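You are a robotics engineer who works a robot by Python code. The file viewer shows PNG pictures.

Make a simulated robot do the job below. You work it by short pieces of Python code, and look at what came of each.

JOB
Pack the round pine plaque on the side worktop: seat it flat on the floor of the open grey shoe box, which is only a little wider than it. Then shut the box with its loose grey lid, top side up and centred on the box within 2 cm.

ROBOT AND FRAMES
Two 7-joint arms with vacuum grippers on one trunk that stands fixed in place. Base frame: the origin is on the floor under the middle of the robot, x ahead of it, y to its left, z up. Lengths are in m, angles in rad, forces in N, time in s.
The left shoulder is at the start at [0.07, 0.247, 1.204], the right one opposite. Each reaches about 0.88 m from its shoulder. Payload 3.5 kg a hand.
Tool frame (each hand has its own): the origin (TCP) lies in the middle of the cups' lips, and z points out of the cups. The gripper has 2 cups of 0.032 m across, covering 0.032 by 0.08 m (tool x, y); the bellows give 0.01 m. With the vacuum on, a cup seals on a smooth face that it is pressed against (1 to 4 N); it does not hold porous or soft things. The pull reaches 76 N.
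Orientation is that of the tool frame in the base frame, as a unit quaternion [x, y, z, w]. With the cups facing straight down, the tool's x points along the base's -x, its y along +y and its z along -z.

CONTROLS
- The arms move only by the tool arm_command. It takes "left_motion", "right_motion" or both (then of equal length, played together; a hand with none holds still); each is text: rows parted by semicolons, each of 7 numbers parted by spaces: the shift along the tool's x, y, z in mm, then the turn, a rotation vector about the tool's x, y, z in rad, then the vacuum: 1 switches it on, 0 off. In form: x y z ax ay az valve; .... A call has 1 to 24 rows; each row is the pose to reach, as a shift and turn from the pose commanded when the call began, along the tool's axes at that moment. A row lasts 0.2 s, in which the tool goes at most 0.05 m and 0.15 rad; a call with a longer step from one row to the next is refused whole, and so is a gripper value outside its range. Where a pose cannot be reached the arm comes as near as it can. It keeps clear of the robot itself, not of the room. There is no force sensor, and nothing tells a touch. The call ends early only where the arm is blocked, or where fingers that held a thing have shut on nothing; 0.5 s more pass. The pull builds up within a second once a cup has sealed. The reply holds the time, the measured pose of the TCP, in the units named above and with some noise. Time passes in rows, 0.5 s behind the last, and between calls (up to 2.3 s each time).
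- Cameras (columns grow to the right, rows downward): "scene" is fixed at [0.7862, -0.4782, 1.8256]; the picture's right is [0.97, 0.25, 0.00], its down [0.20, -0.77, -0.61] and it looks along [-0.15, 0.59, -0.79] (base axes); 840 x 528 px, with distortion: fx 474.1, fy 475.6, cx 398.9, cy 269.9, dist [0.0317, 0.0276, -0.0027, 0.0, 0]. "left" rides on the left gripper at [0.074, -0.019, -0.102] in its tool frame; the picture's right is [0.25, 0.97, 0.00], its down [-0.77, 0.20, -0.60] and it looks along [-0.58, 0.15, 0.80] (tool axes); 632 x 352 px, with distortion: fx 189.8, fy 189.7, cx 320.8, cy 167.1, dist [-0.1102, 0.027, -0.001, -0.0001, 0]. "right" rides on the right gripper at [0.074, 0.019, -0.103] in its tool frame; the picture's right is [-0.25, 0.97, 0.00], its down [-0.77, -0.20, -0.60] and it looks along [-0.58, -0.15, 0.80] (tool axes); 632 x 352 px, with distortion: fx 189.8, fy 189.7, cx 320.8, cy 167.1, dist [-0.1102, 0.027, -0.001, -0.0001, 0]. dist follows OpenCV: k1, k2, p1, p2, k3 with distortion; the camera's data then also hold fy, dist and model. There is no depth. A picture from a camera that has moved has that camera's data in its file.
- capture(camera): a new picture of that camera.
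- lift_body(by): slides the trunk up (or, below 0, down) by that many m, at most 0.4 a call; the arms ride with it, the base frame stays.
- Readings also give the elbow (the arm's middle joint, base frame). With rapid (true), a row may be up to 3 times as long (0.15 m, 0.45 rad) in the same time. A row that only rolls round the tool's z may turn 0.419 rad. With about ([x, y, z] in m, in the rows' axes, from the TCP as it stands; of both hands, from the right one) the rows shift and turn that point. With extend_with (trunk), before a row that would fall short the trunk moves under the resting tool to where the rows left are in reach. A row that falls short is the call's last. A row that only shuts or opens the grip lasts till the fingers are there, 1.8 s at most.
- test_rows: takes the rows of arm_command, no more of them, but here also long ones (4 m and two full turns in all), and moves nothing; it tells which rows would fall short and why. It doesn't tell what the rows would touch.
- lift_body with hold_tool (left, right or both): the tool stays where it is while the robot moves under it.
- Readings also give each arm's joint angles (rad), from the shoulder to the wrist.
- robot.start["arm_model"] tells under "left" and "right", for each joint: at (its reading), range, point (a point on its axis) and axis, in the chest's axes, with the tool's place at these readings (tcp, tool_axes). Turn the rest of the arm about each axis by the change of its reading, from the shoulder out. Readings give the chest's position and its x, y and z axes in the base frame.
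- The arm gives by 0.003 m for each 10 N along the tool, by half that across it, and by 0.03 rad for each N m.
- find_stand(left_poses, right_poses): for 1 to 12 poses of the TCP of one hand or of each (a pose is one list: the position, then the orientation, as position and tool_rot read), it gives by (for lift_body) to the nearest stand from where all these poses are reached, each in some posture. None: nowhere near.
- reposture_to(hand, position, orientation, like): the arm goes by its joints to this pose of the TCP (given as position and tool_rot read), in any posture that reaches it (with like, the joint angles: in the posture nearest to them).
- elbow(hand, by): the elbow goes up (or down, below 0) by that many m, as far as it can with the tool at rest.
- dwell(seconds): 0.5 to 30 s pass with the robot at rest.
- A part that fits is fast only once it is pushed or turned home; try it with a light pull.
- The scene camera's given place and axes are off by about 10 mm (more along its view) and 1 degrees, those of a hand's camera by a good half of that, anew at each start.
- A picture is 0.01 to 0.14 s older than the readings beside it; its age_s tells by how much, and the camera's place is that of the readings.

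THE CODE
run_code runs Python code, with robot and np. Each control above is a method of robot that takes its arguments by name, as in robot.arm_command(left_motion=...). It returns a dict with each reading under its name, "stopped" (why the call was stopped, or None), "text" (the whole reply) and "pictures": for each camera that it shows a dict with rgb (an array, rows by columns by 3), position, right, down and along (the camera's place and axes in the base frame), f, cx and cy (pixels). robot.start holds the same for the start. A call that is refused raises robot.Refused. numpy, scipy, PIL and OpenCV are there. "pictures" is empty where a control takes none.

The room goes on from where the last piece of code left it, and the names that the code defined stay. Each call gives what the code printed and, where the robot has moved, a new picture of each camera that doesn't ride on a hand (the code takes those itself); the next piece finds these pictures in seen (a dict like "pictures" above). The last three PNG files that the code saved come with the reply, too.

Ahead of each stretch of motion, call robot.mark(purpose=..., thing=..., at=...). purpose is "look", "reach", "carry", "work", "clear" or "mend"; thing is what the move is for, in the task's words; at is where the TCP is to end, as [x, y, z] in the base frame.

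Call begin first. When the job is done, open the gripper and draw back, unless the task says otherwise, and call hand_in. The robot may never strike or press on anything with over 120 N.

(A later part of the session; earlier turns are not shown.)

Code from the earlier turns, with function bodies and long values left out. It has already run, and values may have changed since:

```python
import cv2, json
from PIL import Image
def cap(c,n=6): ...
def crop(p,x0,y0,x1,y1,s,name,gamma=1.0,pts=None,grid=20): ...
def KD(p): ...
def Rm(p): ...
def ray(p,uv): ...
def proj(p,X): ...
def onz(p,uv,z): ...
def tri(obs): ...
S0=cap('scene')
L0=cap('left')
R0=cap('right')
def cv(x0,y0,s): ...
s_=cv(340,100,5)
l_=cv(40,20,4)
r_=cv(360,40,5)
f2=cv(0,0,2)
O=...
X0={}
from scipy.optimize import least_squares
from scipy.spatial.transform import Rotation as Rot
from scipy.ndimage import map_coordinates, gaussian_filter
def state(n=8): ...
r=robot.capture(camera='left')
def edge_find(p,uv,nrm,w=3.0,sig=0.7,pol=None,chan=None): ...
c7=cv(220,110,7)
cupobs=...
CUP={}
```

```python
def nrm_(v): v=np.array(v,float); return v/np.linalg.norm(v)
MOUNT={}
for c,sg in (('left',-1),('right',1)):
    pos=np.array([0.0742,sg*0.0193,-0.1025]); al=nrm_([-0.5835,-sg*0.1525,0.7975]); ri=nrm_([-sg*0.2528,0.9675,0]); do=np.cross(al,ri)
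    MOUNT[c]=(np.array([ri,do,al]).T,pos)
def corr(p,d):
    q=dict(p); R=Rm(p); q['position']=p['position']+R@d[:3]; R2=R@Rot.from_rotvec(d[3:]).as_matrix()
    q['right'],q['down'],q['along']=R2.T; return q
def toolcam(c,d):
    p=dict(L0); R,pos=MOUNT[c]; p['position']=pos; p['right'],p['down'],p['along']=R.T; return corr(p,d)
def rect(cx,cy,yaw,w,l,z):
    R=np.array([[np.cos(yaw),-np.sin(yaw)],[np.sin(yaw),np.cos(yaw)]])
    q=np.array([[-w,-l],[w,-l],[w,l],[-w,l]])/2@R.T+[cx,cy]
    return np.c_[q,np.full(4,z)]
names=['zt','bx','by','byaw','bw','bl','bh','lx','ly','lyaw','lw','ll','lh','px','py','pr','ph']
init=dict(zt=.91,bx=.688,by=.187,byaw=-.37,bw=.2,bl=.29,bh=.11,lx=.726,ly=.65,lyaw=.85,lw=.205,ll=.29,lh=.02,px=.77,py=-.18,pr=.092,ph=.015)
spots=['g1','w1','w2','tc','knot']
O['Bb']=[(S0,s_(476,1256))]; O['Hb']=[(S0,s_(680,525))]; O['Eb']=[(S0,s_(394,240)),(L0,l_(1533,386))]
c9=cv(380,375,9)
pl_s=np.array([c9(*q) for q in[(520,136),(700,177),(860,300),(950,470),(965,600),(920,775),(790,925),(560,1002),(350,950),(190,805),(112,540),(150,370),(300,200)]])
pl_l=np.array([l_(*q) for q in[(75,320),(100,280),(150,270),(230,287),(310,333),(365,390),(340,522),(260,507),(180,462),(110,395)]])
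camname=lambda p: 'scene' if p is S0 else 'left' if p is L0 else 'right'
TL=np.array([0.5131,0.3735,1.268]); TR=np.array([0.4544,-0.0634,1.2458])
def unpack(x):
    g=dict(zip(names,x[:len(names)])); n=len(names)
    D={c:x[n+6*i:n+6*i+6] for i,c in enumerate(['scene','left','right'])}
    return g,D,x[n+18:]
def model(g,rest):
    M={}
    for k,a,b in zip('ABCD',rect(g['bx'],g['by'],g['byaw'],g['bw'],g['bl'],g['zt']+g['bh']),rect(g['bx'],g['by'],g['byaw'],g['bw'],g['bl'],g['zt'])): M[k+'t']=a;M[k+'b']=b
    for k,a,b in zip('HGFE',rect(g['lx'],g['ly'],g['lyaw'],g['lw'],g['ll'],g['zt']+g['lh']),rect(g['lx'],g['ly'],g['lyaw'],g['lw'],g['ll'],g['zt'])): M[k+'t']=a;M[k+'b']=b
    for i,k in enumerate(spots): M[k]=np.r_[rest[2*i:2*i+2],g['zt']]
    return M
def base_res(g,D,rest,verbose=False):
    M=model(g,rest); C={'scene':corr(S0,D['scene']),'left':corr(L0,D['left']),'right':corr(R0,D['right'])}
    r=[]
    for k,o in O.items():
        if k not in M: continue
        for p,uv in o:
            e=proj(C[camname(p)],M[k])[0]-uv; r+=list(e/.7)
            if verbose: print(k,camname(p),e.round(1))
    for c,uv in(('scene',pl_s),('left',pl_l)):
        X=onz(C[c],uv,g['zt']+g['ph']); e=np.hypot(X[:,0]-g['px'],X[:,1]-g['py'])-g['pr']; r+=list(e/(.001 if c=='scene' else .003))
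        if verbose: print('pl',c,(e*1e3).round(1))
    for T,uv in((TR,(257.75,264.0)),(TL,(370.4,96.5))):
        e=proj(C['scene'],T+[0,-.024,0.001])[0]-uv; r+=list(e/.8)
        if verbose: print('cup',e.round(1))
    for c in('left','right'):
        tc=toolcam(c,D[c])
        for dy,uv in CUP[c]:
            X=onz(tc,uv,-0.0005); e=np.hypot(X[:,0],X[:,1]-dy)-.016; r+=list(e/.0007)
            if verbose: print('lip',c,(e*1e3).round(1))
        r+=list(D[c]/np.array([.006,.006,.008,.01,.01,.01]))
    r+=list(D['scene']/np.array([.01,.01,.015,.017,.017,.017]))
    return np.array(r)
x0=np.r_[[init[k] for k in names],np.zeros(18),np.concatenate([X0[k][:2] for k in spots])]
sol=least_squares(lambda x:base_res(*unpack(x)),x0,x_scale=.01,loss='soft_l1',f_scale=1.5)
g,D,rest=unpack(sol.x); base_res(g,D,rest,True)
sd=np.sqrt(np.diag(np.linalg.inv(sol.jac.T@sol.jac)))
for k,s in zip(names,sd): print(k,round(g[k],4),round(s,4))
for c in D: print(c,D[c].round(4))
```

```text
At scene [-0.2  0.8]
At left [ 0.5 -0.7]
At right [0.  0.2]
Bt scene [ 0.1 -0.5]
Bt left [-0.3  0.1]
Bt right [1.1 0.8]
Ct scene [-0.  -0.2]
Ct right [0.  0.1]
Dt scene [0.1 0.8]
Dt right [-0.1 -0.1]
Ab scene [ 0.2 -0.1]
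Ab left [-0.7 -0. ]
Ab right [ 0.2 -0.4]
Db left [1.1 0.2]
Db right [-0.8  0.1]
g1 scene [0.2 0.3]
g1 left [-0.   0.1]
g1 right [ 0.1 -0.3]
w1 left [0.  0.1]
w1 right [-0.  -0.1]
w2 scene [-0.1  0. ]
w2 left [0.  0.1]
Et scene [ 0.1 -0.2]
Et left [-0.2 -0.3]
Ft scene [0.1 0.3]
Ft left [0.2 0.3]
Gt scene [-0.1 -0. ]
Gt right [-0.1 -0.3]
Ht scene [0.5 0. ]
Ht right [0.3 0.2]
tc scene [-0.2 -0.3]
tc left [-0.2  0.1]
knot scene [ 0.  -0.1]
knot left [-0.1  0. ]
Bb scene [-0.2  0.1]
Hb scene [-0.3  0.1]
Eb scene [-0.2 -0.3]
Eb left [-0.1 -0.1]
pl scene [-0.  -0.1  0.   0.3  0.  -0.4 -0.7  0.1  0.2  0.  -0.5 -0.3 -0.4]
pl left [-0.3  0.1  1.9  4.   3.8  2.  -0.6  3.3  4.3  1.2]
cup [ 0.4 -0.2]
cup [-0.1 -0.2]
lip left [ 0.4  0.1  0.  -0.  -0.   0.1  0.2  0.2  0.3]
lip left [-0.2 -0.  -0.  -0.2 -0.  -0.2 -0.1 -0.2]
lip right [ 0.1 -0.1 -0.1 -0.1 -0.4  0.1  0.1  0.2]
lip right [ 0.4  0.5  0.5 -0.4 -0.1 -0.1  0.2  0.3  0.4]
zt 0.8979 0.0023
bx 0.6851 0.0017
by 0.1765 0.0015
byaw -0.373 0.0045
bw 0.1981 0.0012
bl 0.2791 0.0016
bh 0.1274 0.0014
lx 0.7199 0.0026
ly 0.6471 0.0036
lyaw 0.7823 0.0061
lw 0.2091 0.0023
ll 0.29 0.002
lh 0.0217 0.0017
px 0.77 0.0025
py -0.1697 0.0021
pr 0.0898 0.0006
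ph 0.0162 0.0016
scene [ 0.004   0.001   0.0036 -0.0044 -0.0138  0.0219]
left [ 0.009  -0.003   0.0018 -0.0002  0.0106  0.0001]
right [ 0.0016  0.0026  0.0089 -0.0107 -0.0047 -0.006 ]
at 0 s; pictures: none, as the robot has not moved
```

```python
CS=corr(S0,D['scene']);CL=corr(L0,D['left']);CR=corr(R0,D['right'])
def Ryaw(deg):
    a=np.radians(deg); x=np.array([np.cos(a),np.sin(a),0]); z=np.array([0,0,-1.]); return np.array([x,np.cross(z,x),z]).T
def pose(p,deg): return [float(v) for v in list(p)+list(Rot.from_matrix(Ryaw(deg)).as_quat())]
for nm,h,p,y in [('plq c','right',(.77,-.17,.91),180),('plq off','right',(.7345,-.201,.91),60),('plq off2','right',(.7475,-.2087,.91),60),
  ('box c','right',(.685,.1765,.915),68),('box off','right',(.644,.112,.915),60),('box off hi','right',(.644,.112,1.08),60),('box off2','right',(.655,.125,.915),60),('plq left','left',(.72,-.14,.91),180),
  ('lid','left',(.72,.647,.915),180),('lid off','left',(.67,.62,.915),180),('box left','left',(.685,.1765,1.03),180)]:
    r=robot.find_stand(**{h+'_poses':[pose(p,y)]}); print(nm,r['text'])
for z in (1.25,1.3,1.35,1.4,1.45):
    print(z,onz(CS,[(573,98),(561,400),(558,520)],z).round(3).tolist())
for x in (.8,.85,.9):
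    d=ray(CL,[(30,330),(100,325),(180,327),(100,340),(100,346)]); print(x,(CL['position']+d*((x-CL['position'][0])/d[:,0])[:,None]).round(3).tolist())
```

```text
plq c by: None
plq off by: None
plq off2 by: None
box c by: None
box off by: None
box off hi by: None
box off2 by: None
plq left by: None
lid by: None
lid off by: None
box left by: 0.0
1.25 [[0.913, 0.452, 1.25], [0.916, -0.206, 1.25], [0.917, -0.341, 1.25]]
1.3 [[0.902, 0.371, 1.3], [0.905, -0.229, 1.3], [0.906, -0.353, 1.3]]
1.35 [[0.891, 0.29, 1.35], [0.894, -0.253, 1.35], [0.895, -0.365, 1.35]]
1.4 [[0.88, 0.209, 1.4], [0.883, -0.277, 1.4], [0.884, -0.376, 1.4]]
1.45 [[0.87, 0.128, 1.45], [0.872, -0.3, 1.45], [0.872, -0.388, 1.45]]
0.8 [[0.8, 0.099, 1.313], [0.8, 0.159, 1.314], [0.8, 0.253, 1.312], [0.8, 0.172, 1.326], [0.8, 0.176, 1.331]]
0.85 [[0.85, 0.064, 1.305], [0.85, 0.131, 1.306], [0.85, 0.239, 1.305], [0.85, 0.146, 1.321], [0.85, 0.151, 1.326]]
0.9 [[0.9, 0.028, 1.298], [0.9, 0.104, 1.299], [0.9, 0.224, 1.297], [0.9, 0.12, 1.315], [0.9, 0.126, 1.321]]
at 0 s; pictures: scene
```

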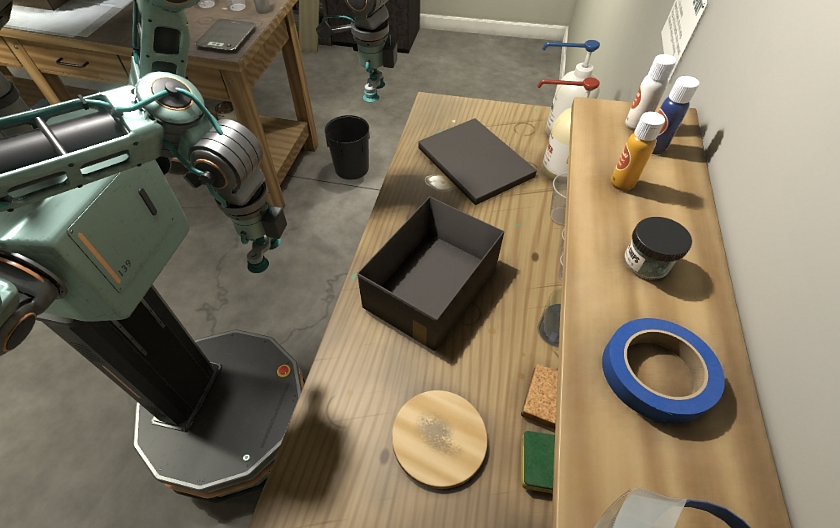

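```python
AM=robot.start['arm_model']
def fk(h,q,full=False):
    m=AM[h]; R=np.eye(3); t=np.zeros(3); pts=[]
    for i in range(7):
        p=np.array(m['point'][i]); Ri=Rot.from_rotvec(nrm_(m['axis'][i])*(q[i]-m['at'][i])).as_matrix()
        pts.append(R@p+t); t=t+R@(p-Ri@p); R=R@Ri
    out=(R@np.array(m['tcp'])+t, R@np.array(m['tool_axes']).T)
    return out+(np.array(pts),) if full else out
def ik(h,p,R,q0,cz=1.2034,mg=0.0):
    lo,hi=np.array(AM[h]['range']).T
    def f(q):
        a,B=fk(h,q); return np.r_[a+[0,0,cz]-p,.5*Rot.from_matrix(B@R.T).as_rotvec(),1e-3*(q-q0)]
    s=least_squares(f,np.clip(q0,lo+mg+1e-4,hi-mg-1e-4),bounds=(lo+mg,hi-mg)); return s.x,s.fun[:6]
for nm,h,p,y in [('plq c','right',(.77,-.17,.91),180),('plq off','right',(.7345,-.201,.91),60),('box off','right',(.644,.112,.915),60),('lid','left',(.72,.647,.915),180),('lid off','left',(.67,.62,.915),180)]:
  for cz in (1.2034,1.1):
    q,e=ik(h,np.array(p),Ryaw(y),np.array(AM[h]['at']),cz); print(nm,cz,q.round(2),e.round(4))
def maxreach(h,ang,z,yaw):
    sh=np.array([.07,.247 if h=='left' else -.247]); lo,hi=.5,.8; by=None
    for _ in range(7):
        m=(lo+hi)/2; p=np.r_[sh+m*np.array([np.cos(np.radians(ang)),np.sin(np.radians(ang))]),z]
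        r=robot.find_stand(**{h+'_poses':[pose(p,yaw)]})
        if r['by'] is None: hi=m
        else: lo=m; by=r['by']
    return lo,by
for a in [('right',6,.91,180),('right',33,.915,180),('left',31,.915,180),('left',-30,.91,180)]: print(a,maxreach(*a))
def rowstr(p0,R0,p,R,v):
    d=R0.T@(np.array(p)-p0)*1000; a=Rot.from_matrix(R0.T@R).as_rotvec()
    return '%.2f %.2f %.2f %.5f %.5f %.5f %d'%(*d,*a,v)
print(robot.test_rows(right_motion=rowstr(TR,Ryaw(180),(.77,-.17,.91),Ryaw(180),0))['text'])
print(robot.test_rows(left_motion=rowstr(TL,Ryaw(180),(.72,.647,.915),Ryaw(180),0))['text'])
```

```text
plq c 1.2034 [ 1.51 -0.11 -0.01  0.18  0.   -1.32  0.11] [-0.0157 -0.0017  0.0023  0.0007 -0.0059  0.    ]
plq c 1.1 [ 1.66 -0.11  0.01  0.18  0.   -1.47  0.11] [-0.0092 -0.001   0.      0.0004 -0.0035  0.    ]
plq off 1.2034 [ 1.62 -0.09  0.28  0.4   0.68 -1.13  1.57] [-0.0001 -0.      0.      0.     -0.      0.    ]
plq off 1.1 [ 1.8  -0.1   0.26  0.47  0.79 -1.25  1.48] [-0. -0. -0.  0. -0.  0.]
box off 1.2034 [ 1.78 -0.4   0.7   0.77  0.88 -0.78  1.91] [-0.0245 -0.0295  0.0031  0.0183 -0.0106  0.    ]
box off 1.1 [ 2.02 -0.4   0.62  0.86  0.74 -0.98  2.06] [-0.0216 -0.0282 -0.0005  0.0188 -0.0085  0.    ]
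lid 1.2034 [ 1.52  0.55  0.03  0.18  0.   -1.3  -0.55] [-0.0563 -0.0347  0.0087  0.0131 -0.0212  0.    ]
lid 1.1 [ 1.68  0.55 -0.06  0.18  0.   -1.44 -0.55] [-0.0519 -0.032  -0.0004  0.0121 -0.0197  0.    ]
lid off 1.2034 [ 1.51  0.56  0.03  0.18 -0.   -1.33 -0.56] [-0.0146 -0.0091  0.0024  0.0035 -0.0056  0.    ]
lid off 1.1 [ 1.68  0.55 -0.06  0.18 -0.   -1.48 -0.55] [-0.0097 -0.006  -0.0001  0.0023 -0.0037  0.    ]
('right', 6, 0.91, 180) (0.6570312500000001, -0.1)
('right', 33, 0.915, 180) (0.62421875, 0.0)
('left', 31, 0.915, 180) (0.6570312500000001, -0.1)
('left', -30, 0.91, 180) (0.65, -0.2)
right hand would fall short: row 1 (row 1: the arm is stretched; short by 0.024 m and 0.0 rad; no clear posture reaches the last pose from here; it does with the tool turned by [0.0, -0.524, 0.0] rad about the base axes; with extend_with the robot looks for a place from which the rows are in reach)
left hand would fall short: row 1 (row 1: the arm is stretched; short by 0.108 m and 0.0 rad; no clear posture reaches the last pose from here; with extend_with the robot looks for a place from which the rows are in reach)
at 0 s; pictures: scene
```

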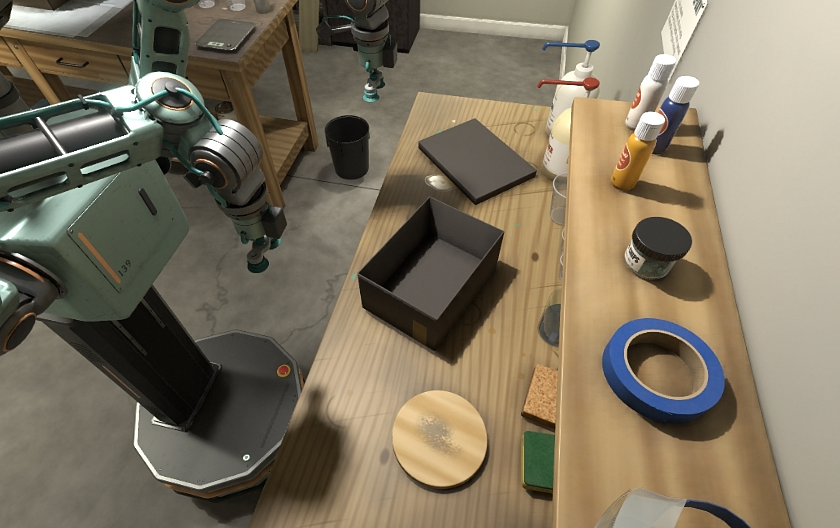

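```python
r=robot.test_rows(left_motion=rowstr(TL,Ryaw(180),(.6,.5,1.1),Ryaw(180),0)); print({k:v for k,v in r.items() if k!='pictures'})
def tr(h,p,yaw):
    T=TL if h=='left' else TR
    return robot.test_rows(**{h+'_motion':rowstr(T,Ryaw(180),np.array(p)+[0,0,.03],Ryaw(yaw),0)+';'+rowstr(T,Ryaw(180),p,Ryaw(yaw),0)})['text']
for h,ang,yaw in (('left',33,225),('right',4,180),('right',33,180),('left',-33,180)):
    sh=np.array([.07,.247 if h=='left' else -.247])
    for m in (.6,.62,.64,.66,.67,.68,.685,.69,.70):
        p=np.r_[sh+m*np.array([np.cos(np.radians(ang)),np.sin(np.radians(ang))]),1.005]
        print(h,ang,m,p.round(3),tr(h,p,yaw)[:130])
def l2b(u,v): a=g['lyaw']; return np.array([g['lx']+u*np.cos(a)-v*np.sin(a),g['ly']+u*np.sin(a)+v*np.cos(a)])
for u in(-.07,-.075,-.08):
    print(u,[(v,round(float(np.linalg.norm(l2b(u,v)-[.07,.247])),3)) for v in(0,.02,.04,.06,.08,.09)])
```

```text
{'stopped': None, 'text': 'every row is in reach', 'every row is in reach': ''}
left 33 0.6 [0.573 0.574 1.005] every row is in reach
left 33 0.62 [0.59  0.585 1.005] every row is in reach
left 33 0.64 [0.607 0.596 1.005] every row is in reach
left 33 0.66 [0.624 0.606 1.005] every row is in reach
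left 33 0.67 [0.632 0.612 1.005] every row is in reach
left 33 0.68 [0.64  0.617 1.005] every row is in reach
left 33 0.685 [0.644 0.62  1.005] every row is in reach
left 33 0.69 [0.649 0.623 1.005] every row is in reach
left 33 0.7 [0.657 0.628 1.005] left hand would fall short: row 1, 2 (row 1: the arm is stretched; short by 0.009 m and 0.017 rad; no clear posture reaches the la
right 4 0.6 [ 0.669 -0.205  1.005] every row is in reach
right 4 0.62 [ 0.688 -0.204  1.005] every row is in reach
right 4 0.64 [ 0.708 -0.202  1.005] every row is in reach
right 4 0.66 [ 0.728 -0.201  1.005] every row is in reach
right 4 0.67 [ 0.738 -0.2    1.005] every row is in reach
right 4 0.68 [ 0.748 -0.2    1.005] every row is in reach
right 4 0.685 [ 0.753 -0.199  1.005] every row is in reach
right 4 0.69 [ 0.758 -0.199  1.005] every row is in reach
right 4 0.7 [ 0.768 -0.198  1.005] right hand would fall short: row 1, 2 (row 1: the arm is stretched; short by 0.009 m and 0.0 rad; no clear posture reaches the las
right 33 0.6 [0.573 0.08  1.005] every row is in reach
right 33 0.62 [0.59  0.091 1.005] right hand would fall short: row 1 (row 1: the arm would meet the robot's body; short by 0.011 m and 0.0 rad; another posture of t
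right 33 0.64 [0.607 0.102 1.005] right hand would fall short: row 1, 2 (row 1: the arm would meet the robot's body; short by 0.042 m and 0.0 rad; no clear posture 
right 33 0.66 [0.624 0.112 1.005] right hand would fall short: row 1, 2 (row 1: the arm would meet the robot's body; short by 0.069 m and 0.0 rad; no clear posture 
right 33 0.67 [0.632 0.118 1.005] right hand would fall short: row 1, 2 (row 1: the arm would meet the robot's body; short by 0.083 m and 0.0 rad; no clear posture 
right 33 0.68 [0.64  0.123 1.005] right hand would fall short: row 1, 2 (row 1: the arm would meet the robot's body; short by 0.096 m and 0.0 rad; no clear posture 
right 33 0.685 [0.644 0.126 1.005] right hand would fall short: row 1, 2 (row 1: the arm would meet the robot's body; short by 0.104 m and 0.0 rad; no clear posture 
right 33 0.69 [0.649 0.129 1.005] right hand would fall short: row 1, 2 (row 1: the arm would meet the robot's body; short by 0.109 m and 0.0 rad; no clear posture 
right 33 0.7 [0.657 0.134 1.005] right hand would fall short: row 1, 2 (row 1: the arm would meet the robot's body; short by 0.121 m and 0.0 rad; no clear posture 
left -33 0.6 [ 0.573 -0.08   1.005] left hand would fall short: row 1, 2 (row 1: the arm would meet the robot's body; short by 0.07 m and 0.0 rad; the last pose is in
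left -33 0.62 [ 0.59  -0.091  1.005] left hand would fall short: row 1, 2 (row 1: the arm would meet the robot's body; short by 0.069 m and 0.0 rad; the last pose is i
left -33 0.64 [ 0.607 -0.102  1.005] left hand would fall short: row 1, 2 (row 1: the arm would meet the robot's body; short by 0.085 m and 0.0 rad; no clear posture r
left -33 0.66 [ 0.624 -0.112  1.005] left hand would fall short: row 1, 2 (row 1: the arm would meet the robot's body; short by 0.092 m and 0.0 rad; no clear posture r
left -33 0.67 [ 0.632 -0.118  1.005] left hand would fall short: row 1, 2 (row 1: the arm would meet the robot's body; short by 0.091 m and 0.0 rad; no clear posture r
left -33 0.68 [ 0.64  -0.123  1.005] left hand would fall short: row 1, 2 (row 1: the arm would meet the other arm; short by 0.104 m and 0.0 rad; no clear posture reac
left -33 0.685 [ 0.644 -0.126  1.005] left hand would fall short: row 1, 2 (row 1: the arm would meet the other arm; short by 0.105 m and 0.0 rad; no clear posture reac
left -33 0.69 [ 0.649 -0.129  1.005] left hand would fall short: row 1, 2 (row 1: the arm would meet the robot's body; short by 0.107 m and 0.0 rad; no clear posture r
left -33 0.7 [ 0.657 -0.134  1.005] left hand would fall short: row 1, 2 (row 1: the arm would meet the other arm; short by 0.113 m and 0.0 rad; no clear posture reac
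-0.07 [(0, 0.695), (0.02, 0.69), (0.04, 0.686), (0.06, 0.683), (0.08, 0.68), (0.09, 0.678)]
-0.075 [(0, 0.69), (0.02, 0.686), (0.04, 0.681), (0.06, 0.678), (0.08, 0.675), (0.09, 0.673)]
-0.08 [(0, 0.686), (0.02, 0.681), (0.04, 0.676), (0.06, 0.673), (0.08, 0.67), (0.09, 0.668)]
at 0 s; pictures: scene
```

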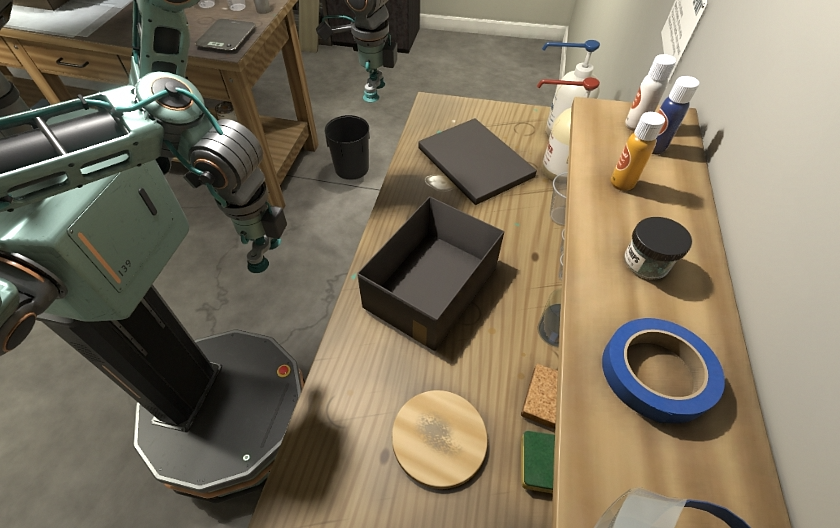

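```python
def ortho(p,x0,x1,y0,y1,z,res=.001):
    xs=np.arange(x0,x1,res); ys=np.arange(y1,y0,-res); X,Y=np.meshgrid(xs,ys)
    uv=proj(p,np.c_[X.ravel(),Y.ravel(),np.full(X.size,z)]).reshape(*X.shape,2).astype(np.float32)
    im=cv2.remap(p['rgb'],uv[...,0],uv[...,1],cv2.INTER_CUBIC)
    to=lambda x,y:(int(round((x-x0)/res)),int(round((y1-y)/res)))
    st=.05 if res<.0006 else .1
    for x in np.arange(np.ceil(x0/st)*st,x1,st): cv2.putText(im,'|%.2f'%x,(to(x,0)[0]-2,12),0,.4,(255,255,0),1)
    for y in np.arange(np.ceil(y0/st)*st,y1,st): cv2.putText(im,'_%.2f'%y,(0,to(0,y)[1]),0,.4,(255,255,0),1)
    return im,to
im,to=ortho(CS,.4,1.0,-.35,.95,g['zt'],.0012); cv2.circle(im,to(.585,-.085),75,(255,0,0),1); Image.fromarray(im).save('a.png')
im,to=ortho(CS,.66,.88,-.28,-.06,g['zt']+g['ph'],.00025)
pc=np.array([g['px'],g['py']])
dv=lambda a:np.array([np.cos(np.radians(a)),np.sin(np.radians(a))])
for a,o in((232,.045),(55,.052)):
    for s in(-1,1): cv2.circle(im,to(*(pc+o*dv(a)+s*.024*dv(a+90))),64,(255,0,0),1)
    print(pc+o*dv(a),np.linalg.norm(pc+o*dv(a)-[.07,-.247]))
cv2.circle(im,to(*pc),3,(255,0,0),1);Image.fromarray(im).save('b.png')
b8=cv(200,170,8); c8=cv(310,0,8)
A=dict(CS);A['position']=CS['position']-TR; B=dict(CS);B['position']=CS['position']-TL
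for nm,a,b in [('block low outer near',(636,547),(664,543)),('block low inner near',(535,538),(585,535)),('block top outer near',(600,385),(660,385)),('block top outer far',(658,298),(693,338)),('hose',(345,505),(470,492))]:
    print(nm,tri([(A,b8(*a)),(B,c8(*b))]))
for q in [(50,240),(120,320),(185,255),(110,165)]:
    d=ray(B,c8(*q))[0]; print((B['position']+d*(-.025-B['position'][1])/d[1]).round(3))
print(onz(CS,[(418,92),(300,405),(250,526)],g['zt']))
```

```text
[ 0.74226551 -0.20517235] 0.673565485376003
[ 0.79979625 -0.12711596] 0.739577409979648
block low outer near (array([ 0.04591667, -0.01430746,  0.06214265]), [array([0.2, 0.2]), array([-0.2, -0.1])])
block low inner near (array([ 0.02740863, -0.01707368,  0.06332262]), [array([0., 0.]), array([-0., -0.])])
block top outer near (array([ 0.04427596, -0.00674659,  0.09600599]), [array([0.3, 0.2]), array([-0.2, -0.2])])
block top outer far (array([0.04658402, 0.01499509, 0.09633856]), [array([0.4, 0.3]), array([-0.3, -0.3])])
hose (array([ 0.00272303, -0.03046673,  0.07942606]), [array([0.8, 0.6]), array([-0.6, -0.5])])
[-0.095 -0.025  0.124]
[-0.081 -0.025  0.107]
[-0.062 -0.025  0.124]
[-0.077 -0.025  0.142]
[[ 0.48026264  0.96071469  0.89789259]
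 [ 0.48532367 -0.17052028  0.89789259]
 [ 0.48005045 -0.39224703  0.89789259]]
at 0 s; pictures: a.png, b.png
```

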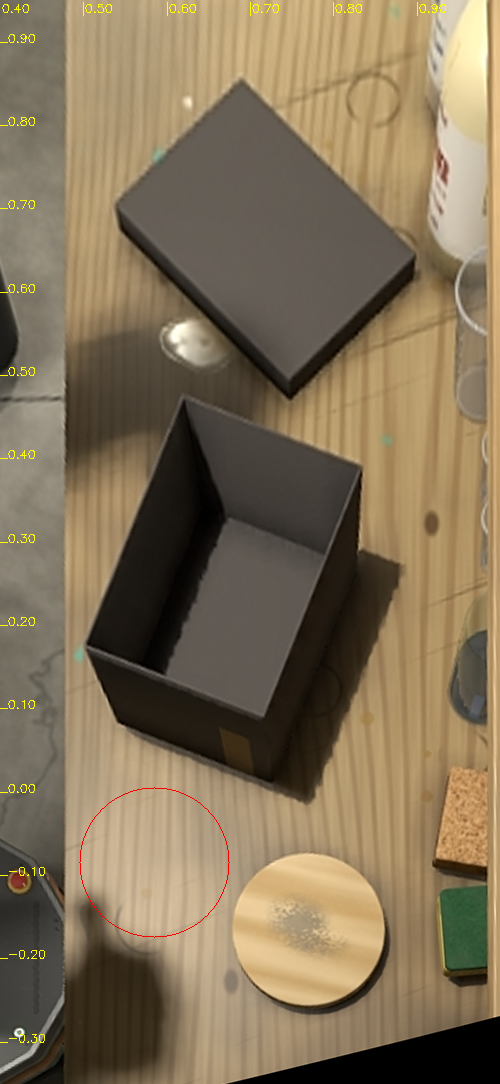

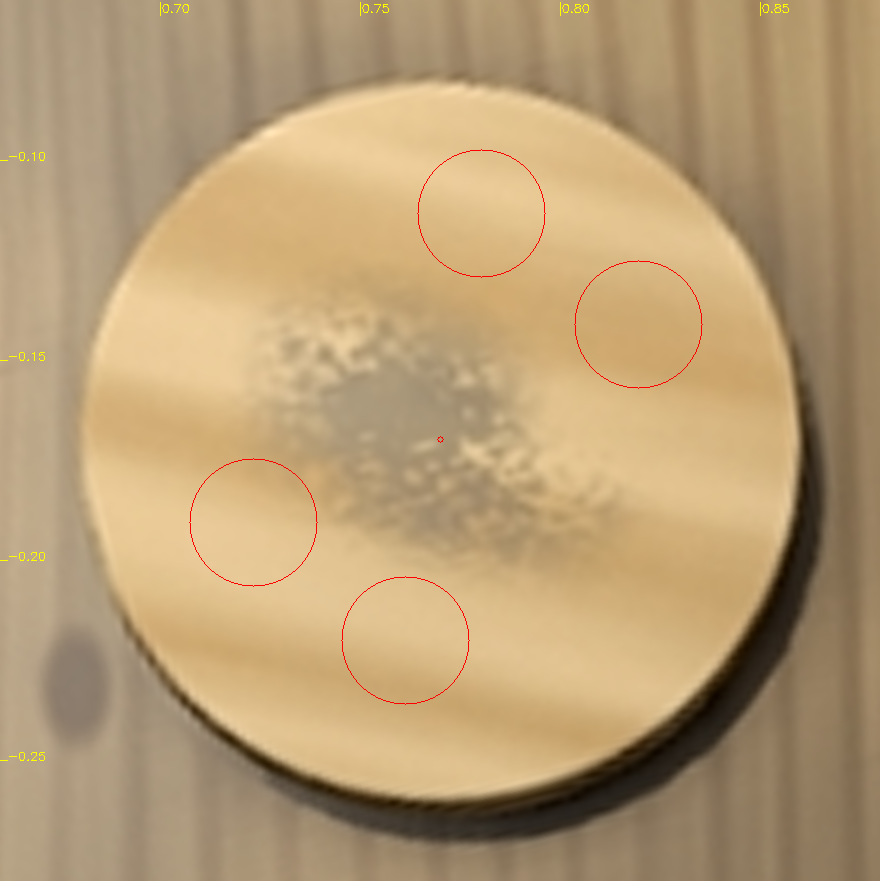

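```python
from scipy.spatial.transform import Slerp
from math import comb
CMD={'left':[TL.copy(),Ryaw(180)],'right':[TR.copy(),Ryaw(180)]}
def bez(ctrl,n,R0,R1,rs=(0,1),ease=.3):
    ctrl=np.array(ctrl,float); k=len(ctrl)-1; t=np.linspace(0,1,400)
    P=sum(comb(k,i)*((1-t)**(k-i)*t**i)[:,None]*ctrl[i] for i in range(k+1))
    s=np.r_[0,np.cumsum(np.linalg.norm(np.diff(P,axis=0),axis=1)+1e-12)]; s/=s[-1]
    v=np.minimum(1,np.minimum(t,1-t)/ease)+.05; c=np.cumsum(v); c=(c-c[0])/(c[-1]-c[0])
    u=np.interp(np.arange(1,n+1)/n,t,c); sl=Slerp([0,1],Rot.from_matrix([R0,R1]))
    out=[]
    for a in u:
        w=np.clip((a-rs[0])/(rs[1]-rs[0]),0,1)
        out.append((np.array([np.interp(a,s,P[:,j]) for j in range(3)]),sl(w).as_matrix()))
    return out
def rows(h,path,v):
    p0,R0=CMD[h]; vs=v if isinstance(v,list) else [v]*len(path)
    pp,RR=p0,R0
    for p,R in path:
        assert np.linalg.norm(p-pp)<.0499 and Rot.from_matrix(RR.T@R).magnitude()<.1499,(np.linalg.norm(p-pp),Rot.from_matrix(RR.T@R).magnitude()); pp,RR=p,R
    return ';'.join(rowstr(p0,R0,p,R,a) for (p,R),a in zip(path,vs))
LOG=[]
def go(**kw):
    r=robot.arm_command(**{h+'_motion':rows(h,*kw[h]) for h in kw})
    for h in kw: CMD[h]=[kw[h][0][-1][0].copy(),kw[h][0][-1][1].copy()]
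    print(r['text']); LOG.append(r)
    for h in kw: print(h,'err mm',((np.array(r[h+'_position'])-CMD[h][0])*1e3).round(1),'rot',Rot.from_matrix(Rot.from_quat(r[h+'_tool_rot']).as_matrix()@CMD[h][1].T).as_rotvec().round(4))
    return r
def test(**kw): print(robot.test_rows(**{h+'_motion':rows(h,*kw[h]) for h in kw})['text'])
G1=np.r_[pc+.047*dv(231),.909]; print(G1,np.linalg.norm(G1[:2]-[.07,-.247]))
H1=G1+[-.003,0,.06]
pa=bez([TR,[.70,-.19,1.12],H1],13,Ryaw(180),Ryaw(232),(0,.9))
test(right=(pa+bez([H1,G1],3,Ryaw(232),Ryaw(232)),0))
for p in[(.585,-.035,.91),(.575,-.035,.91),(.6,-.04,.91),(.585,-.035,1.07)]:
    print(p,robot.find_stand(left_poses=[pose(p,270)])['text'],'|',tr('right',(p[0],-p[1],p[2]),90),'|',tr('left',p,270))
```

```text
[ 0.74039221 -0.20623773  0.909     ] 0.6716303178052104
every row is in reach
(0.585, -0.035, 0.91) by: -0.1 | every row is in reach | every row is in reach
(0.575, -0.035, 0.91) by: -0.1 | every row is in reach | every row is in reach
(0.6, -0.04, 0.91) by: -0.1 | every row is in reach | every row is in reach
(0.585, -0.035, 1.07) by: 0.1 | every row is in reach | left hand would fall short: row 1, 2 (row 1: the arm would meet the robot's body; short by 0.01 m and 0.035 rad; the last pose is in reach with the trunk moved by 0.05 m; with extend_with the robot looks for a place from which the rows are in reach)
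at 0 s; pictures: scene
```

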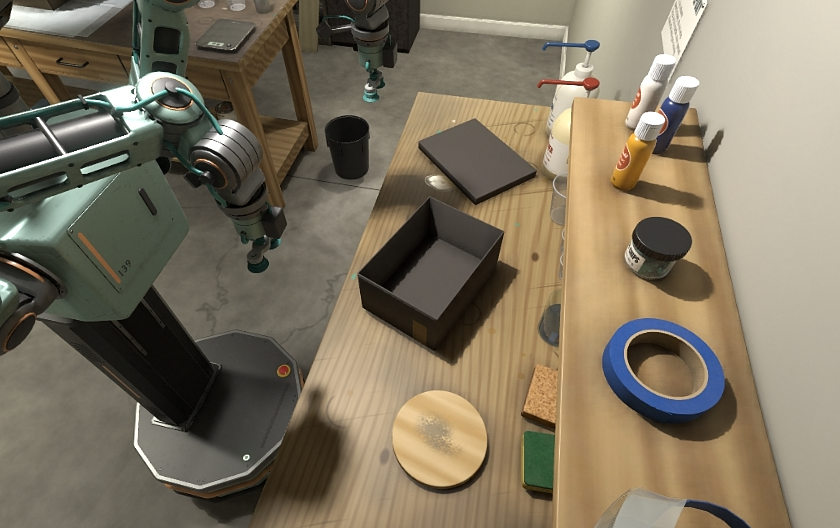

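```python
robot.mark(purpose='reach',thing='round pine plaque',at=[float(v) for v in G1])
r=go(right=(pa,0))
R1=cap('right');S1=cap('scene'); T1=[x.copy() for x in CMD['right']]
th=np.linspace(0,2*np.pi,90,endpoint=False)
circ=lambda x,y,r,z:np.c_[x+r*np.cos(th),y+r*np.sin(th),z+0*th]
def poly(P,n=15): return np.vstack([np.linspace(P[i],P[(i+1)%len(P)],n) for i in range(len(P))])
def boxpts(g): return np.vstack([poly(rect(g['bx'],g['by'],g['byaw'],g['bw'],g['bl'],g['zt']+z)) for z in(0,g['bh'])])
pts=np.vstack([circ(g['px'],g['py'],g['pr'],g['zt']+g['ph']),boxpts(g)])
crop(R1,0,0,632,352,2.6,'a.png',.8,proj(corr(R1,D['right']),pts))
crop(S1,330,300,520,528,5,'b.png',.8,proj(CS,np.vstack([circ(*(CMD['right'][0][:2]+s*.024*dv(322)),.016,CMD['right'][0][2]) for s in(-1,1)])))
```

```text
clock: 3.0
left_position: [0.5133, 0.3746, 1.2674]
left_tool_rot: [0.0, 1.0, 0.0, 0.0]
left_joint angles: [2.719, -0.072, -0.661, 1.518, -0.911, -1.176, 0.272]
left_elbow: [0.2403, 0.2416, 1.5191]
right_position: [0.737, -0.2057, 0.9685]
right_tool_rot: [-0.44, 0.898, -0.001, 0.0]
right_joint angles: [1.81, -0.058, 0.185, 0.632, 0.422, -1.147, -1.201]
right_elbow: [0.424, -0.2228, 1.2581]
right joints allow a turn about the tool's z of: [4.538, -2.793]
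trunk travel left (down, up): [-0.7, 0.14]
chest position: [0.0002, 0.0021, 1.2034]
chest axes: [[1.0, 0.0, -0.0004], [0.0, 1.0, -0.0001], [0.0004, 0.0001, 1.0]]
right err mm [-0.4  0.5 -0.5] rot [-0.0018 -0.0009  0.0036]
at 3 s; pictures: scene, a.png, b.png
```

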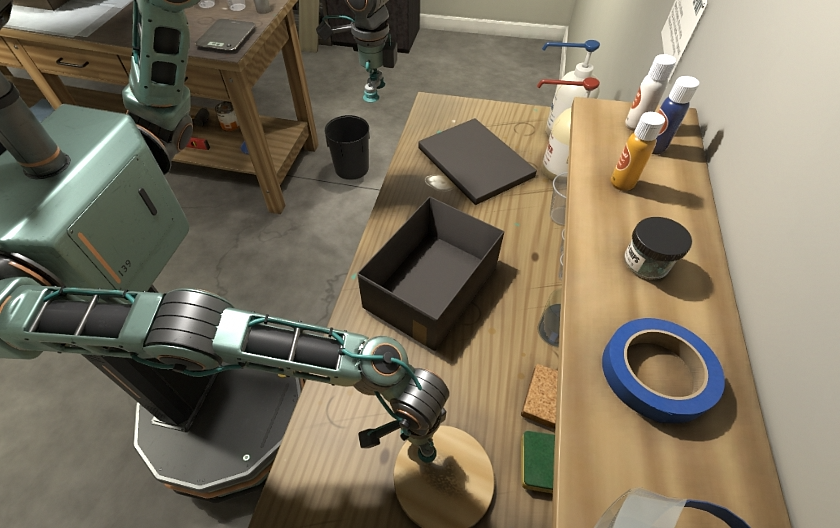

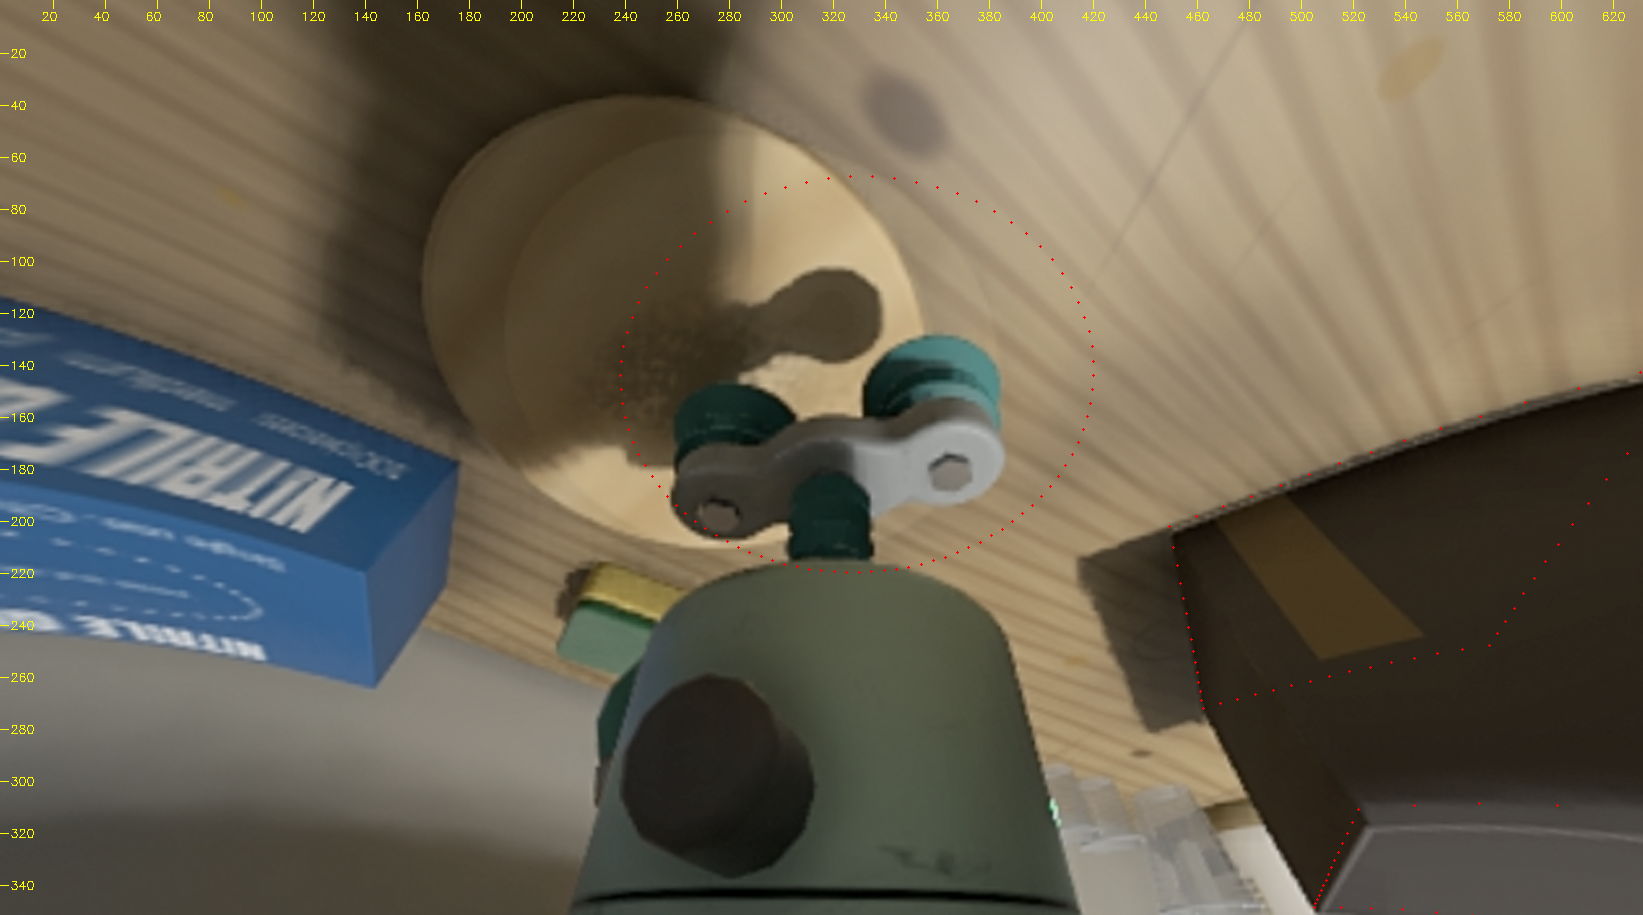

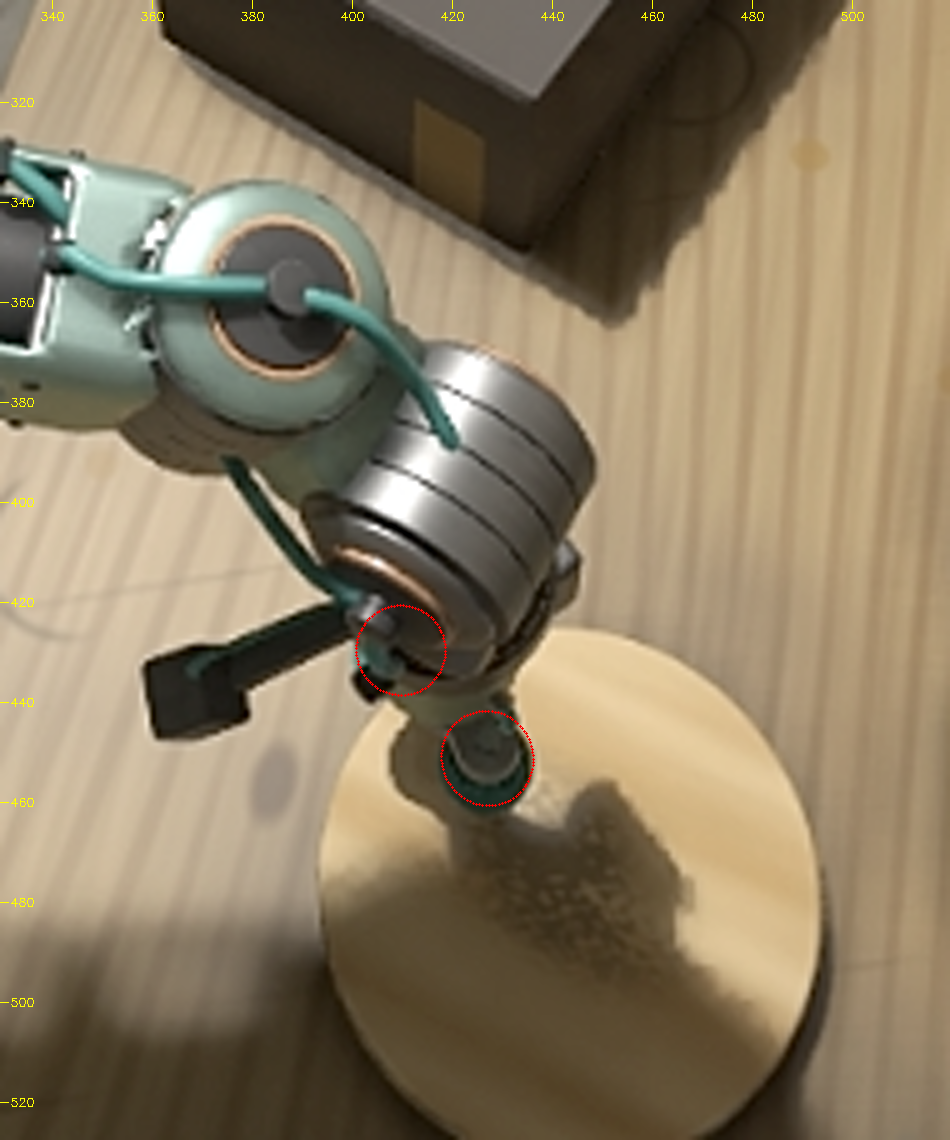

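```python
S1b=cap('scene')
d=np.abs(S1b['rgb'].astype(float)-S0['rgb']); Image.fromarray(np.clip(d*4,0,255).astype(np.uint8)).save('c.png')
print(np.abs(S1b['rgb'].astype(float)-S1['rgb'])[420:,390:500].mean(), np.abs(S1b['rgb'].astype(float)-S1['rgb'])[100:300,390:500].mean())
q26=cv(0,0,2.6); s5=cv(330,300,5)
uvR=np.array([q26(*q) for q in[(422,290),(450,185),(530,118),(635,95),(760,125),(850,190),(905,275),(445,385),(520,475),(600,527),(680,547)]])
uvS=np.array([s5(*q) for q in[(570,628),(680,660),(770,745),(820,880),(805,1000),(745,1095),(420,1110),(350,1015),(318,880),(340,770)]])
def refine(p,uv,w=2.5):
    (cx,cy),_,_=cv2.fitEllipse(uv.astype(np.float32)); n=uv-[cx,cy]; n/=np.linalg.norm(n,axis=1,keepdims=True)
    e,st=edge_find(p,uv,n,w,pol=-1); print(((e-uv)*n).sum(1).round(1),st.round()); return e[st>1.5]
uvR=refine(R1,uvR); uvS=refine(S1,uvS); pl_s=refine(S0,pl_s,2)
def cres(p,uv,x,y,r,z): X=onz(p,uv,z); return np.hypot(X[:,0]-x,X[:,1]-y)-r
def res2(x,verbose=False):
    g,D,rest=unpack(x); r=[base_res(g,D,rest)]; M=model(g,rest); e=rest[10:]
    cR=corr(R1,D['right']); cS=corr(S1,D['scene']); z=g['zt']+g['ph']
    add=[cres(cR,uvR,e[0],e[1],g['pr'],z)/.0007,cres(cS,uvS,e[0],e[1],g['pr'],z)/.001,
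      (proj(cR,M['knot'])[0]-q26(905,112))/1.0,(proj(cR,M['Bb'])[0]-q26(1171,535))/.7,
      (proj(cS,T1[0]+T1[1]@[0,-.024,0])[0]-s5(485,764))/.7,
      (proj(cR,np.r_[e[2:4],g['zt']])[0]-q26(1141,753))/.7,(proj(cS,np.r_[e[2:4],g['zt']])[0]-s_(975,784))/.5]
    if verbose: print([a.round(1) for a in add])
    return np.concatenate(r+add)
sol2=least_squares(res2,np.r_[sol.x,.8,-.25,.92,.32],x_scale=.01,loss='soft_l1',f_scale=1.5); res2(sol2.x,True)
def report(sol):
    g,D,rest=unpack(sol.x); sd=np.sqrt(np.diag(np.linalg.pinv(sol.jac.T@sol.jac)))
    print({k:(round(float(g[k]),4),round(float(s),4)) for k,s in zip(names,sd)})
    for c in D: print(c,D[c].round(4))
    print(rest[10:].round(4)); return g,D,rest
g,D,rest=report(sol2); CS=corr(S0,D['scene'])
pc=rest[10:12].copy(); print(np.linalg.norm(pc-[.07,-.247]))
im,to=ortho(corr(S1,D['scene']),pc[0]-.11,pc[0]+.11,pc[1]-.11,pc[1]+.11,g['zt']+g['ph'],.0003); Image.fromarray(im).save('a.png')
im,to=ortho(corr(R1,D['right']),pc[0]-.11,pc[0]+.11,pc[1]-.11,pc[1]+.11,g['zt']+g['ph'],.0003); Image.fromarray(im).save('b.png')
```

```text
0.381705948372615 0.3857878787878788
[ 0.   0.  -0.4 -0.5 -1.3 -0.8  0.8 -0.9 -1.3 -1.2 -0.4] [14. 11. 12. 12. 24. 24. 30. 10.  3. 32. 36.]
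[-0.3 -0.4 -0.5 -0.4  0.2  1.  -0.3  0.1 -0.4 -0.5] [ 42.  54.  44.  51. 104.  30.  22.  25.   8.  24.]
[-0.1 -0.3 -0.4 -0.5 -0.2  0.4  0.7  0.   0.  -0.1 -0.3  0.1 -0.1] [ 48.  47.  38.  55.  80. 102. 100.  94.  93.  82.  32.  23.  27.]
[array([-0.2, -0.1, -0.5,  0.4, -0.3, -0.2,  0.2, -0. , -2.5,  0.9,  1.4]), array([-0.2,  0.1, -0.5, -0.3, -0.1,  0.7,  1.7,  1. , -0.1,  0. ]), array([0.5, 0.3]), array([-0.2, -1.3]), array([-1.3,  1.5]), array([0.8, 0.3]), array([0.3, 0.4])]
{'zt': (0.9009, 0.0013), 'bx': (0.685, 0.0009), 'by': (0.1781, 0.001), 'byaw': (-0.367, 0.0037), 'bw': (0.1976, 0.0009), 'bl': (0.2783, 0.0013), 'bh': (0.1263, 0.0011), 'lx': (0.7177, 0.0022), 'ly': (0.6466, 0.0025), 'lyaw': (0.7896, 0.0052), 'lw': (0.2086, 0.0021), 'll': (0.288, 0.0017), 'lh': (0.022, 0.0017), 'px': (0.7717, 0.0008), 'py': (-0.1667, 0.0008), 'pr': (0.0893, 0.0004), 'ph': (0.0163, 0.0012)}
scene [ 0.0033 -0.0013  0.0076 -0.0046 -0.0126  0.0145]
left [ 0.0087 -0.0032  0.0014 -0.0014  0.0122 -0.004 ]
right [ 0.0011  0.0024  0.0087 -0.0126 -0.0003 -0.006 ]
[ 0.7928 -0.2347  0.9161  0.3252]
0.7229264020965037
at 3 s; pictures: c.png, a.png, b.png
```

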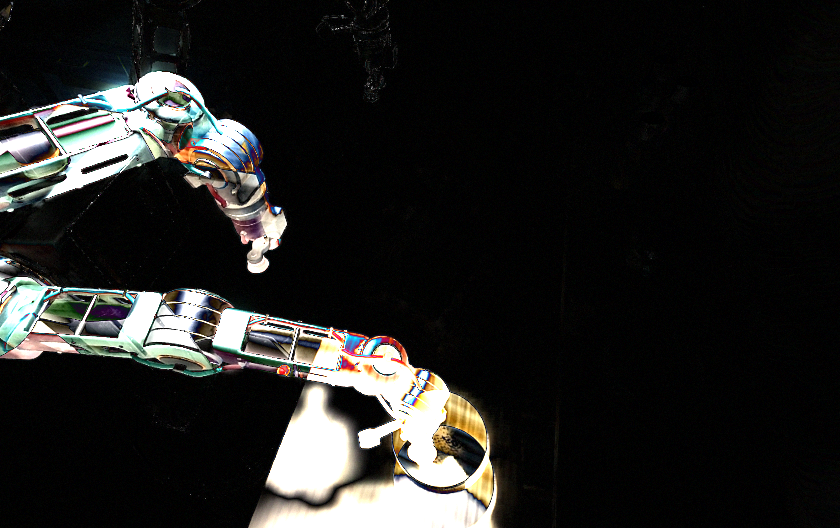

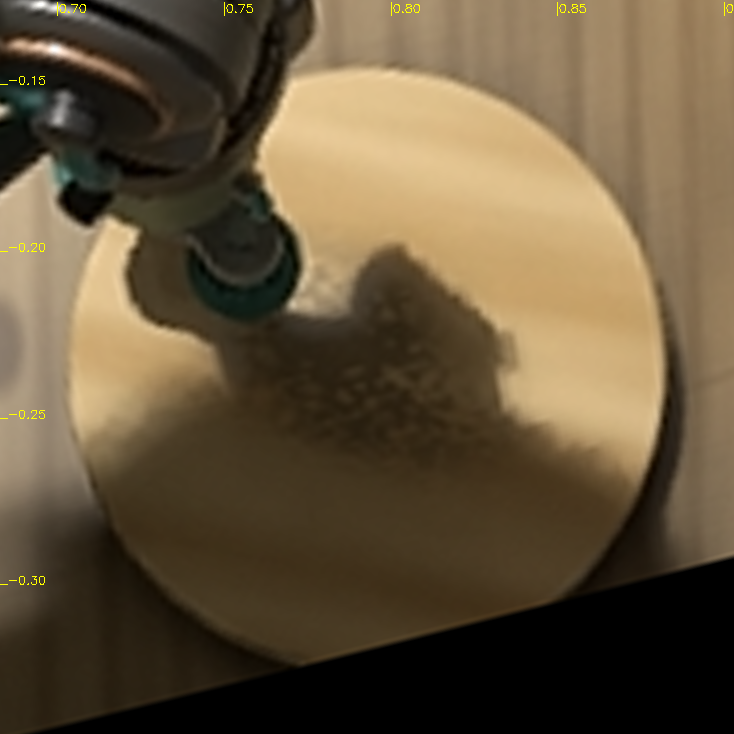

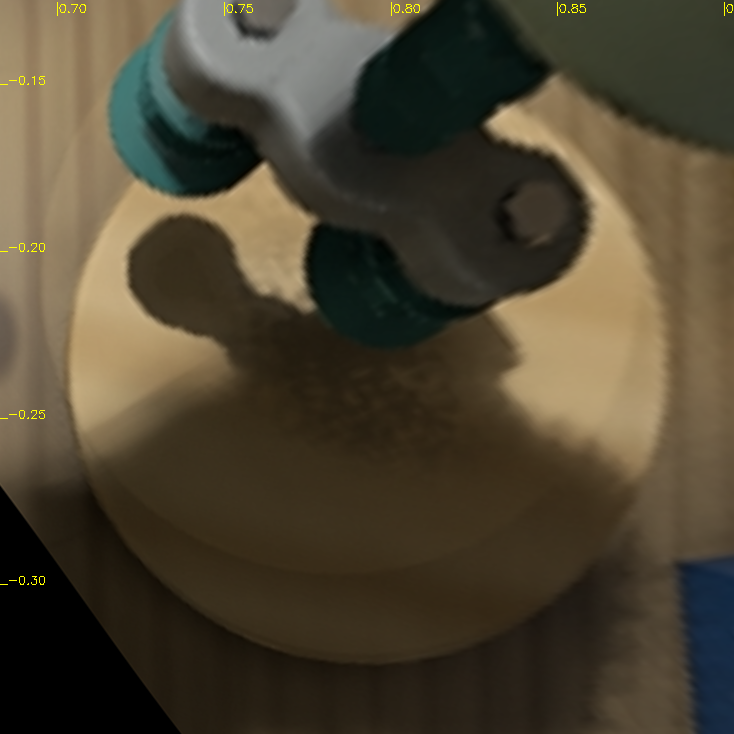

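```python
old=R1; R1=cap('right'); S1=cap('scene'); print(R1['position']-old['position'],R1['along']-old['along'])
uvR=refine(R1,np.delete(uvR,8,0)); uvS=refine(S1,uvS)
sol2=least_squares(res2,sol2.x,x_scale=.01,loss='soft_l1',f_scale=1.5); g,D,rest=report(sol2); CS=corr(S0,D['scene']); pc=rest[10:12].copy()
ztop=g['zt']+g['ph']
G1=np.r_[pc+.056*dv(214),ztop-.005]; print(G1,np.linalg.norm(G1[:2]-[.07,-.247]))
Y1=222
pa=bez([CMD['right'][0],G1+[0,0,.055],G1+[0,0,.045],G1+[0,0,.008]],5,CMD['right'][1],Ryaw(Y1),(0,.8))+[(G1+[0,0,.003],Ryaw(Y1)),(G1,Ryaw(Y1))]
test(right=(pa,0)); print(np.array([p for p,_ in pa]).round(4))
im,to=ortho(corr(R1,D['right']),pc[0]-.11,pc[0]+.11,pc[1]-.11,pc[1]+.11,ztop,.0003)
im=((im/255.)**.6*255).astype(np.uint8)
for s in(-1,1): cv2.circle(im,to(*(G1[:2]+s*.024*dv(Y1+90))),53,(255,0,0),1)
Image.fromarray(im).save('b.png')
```

```text
[1.66666667e-05 5.00000000e-05 3.33333333e-05] [ 1.33333333e-04 -1.66666667e-05  3.33333333e-05]
[ 0.   0.   0.   0.2 -0.1 -0.1 -0.1  0.1 -0.1 -0.3] [21. 17. 18. 16. 33. 30. 44. 15. 38. 37.]
[ 0.   0.   0.   0.   0.   0.   0.  -0.1  0.   0. ] [ 42.  54.  44.  51. 104.  30.  22.  25.   8.  24.]
{'zt': (0.901, 0.0013), 'bx': (0.6851, 0.0009), 'by': (0.1781, 0.001), 'byaw': (-0.3671, 0.0037), 'bw': (0.1977, 0.0009), 'bl': (0.2784, 0.0013), 'bh': (0.1263, 0.0011), 'lx': (0.7179, 0.0022), 'ly': (0.6467, 0.0025), 'lyaw': (0.7898, 0.0052), 'lw': (0.2087, 0.0021), 'll': (0.288, 0.0017), 'lh': (0.0221, 0.0017), 'px': (0.7718, 0.0008), 'py': (-0.1668, 0.0008), 'pr': (0.0893, 0.0003), 'ph': (0.0162, 0.0012)}
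scene [ 0.0032 -0.0013  0.0074 -0.0046 -0.0124  0.0145]
left [ 0.0088 -0.0032  0.0014 -0.0017  0.0122 -0.004 ]
right [ 0.0011  0.0023  0.0088 -0.0127 -0.0001 -0.0057]
[ 0.793  -0.2348  0.9163  0.3253]
[ 0.74655781 -0.26614284  0.9121676 ] 0.6768285743767098
every row is in reach
[[ 0.7389 -0.2159  0.9686]
 [ 0.7425 -0.2399  0.966 ]
 [ 0.7459 -0.262   0.9534]
 [ 0.7466 -0.2661  0.9297]
 [ 0.7466 -0.2661  0.9202]
 [ 0.7466 -0.2661  0.9152]
 [ 0.7466 -0.2661  0.9122]]
at 3 s; pictures: scene, b.png
```

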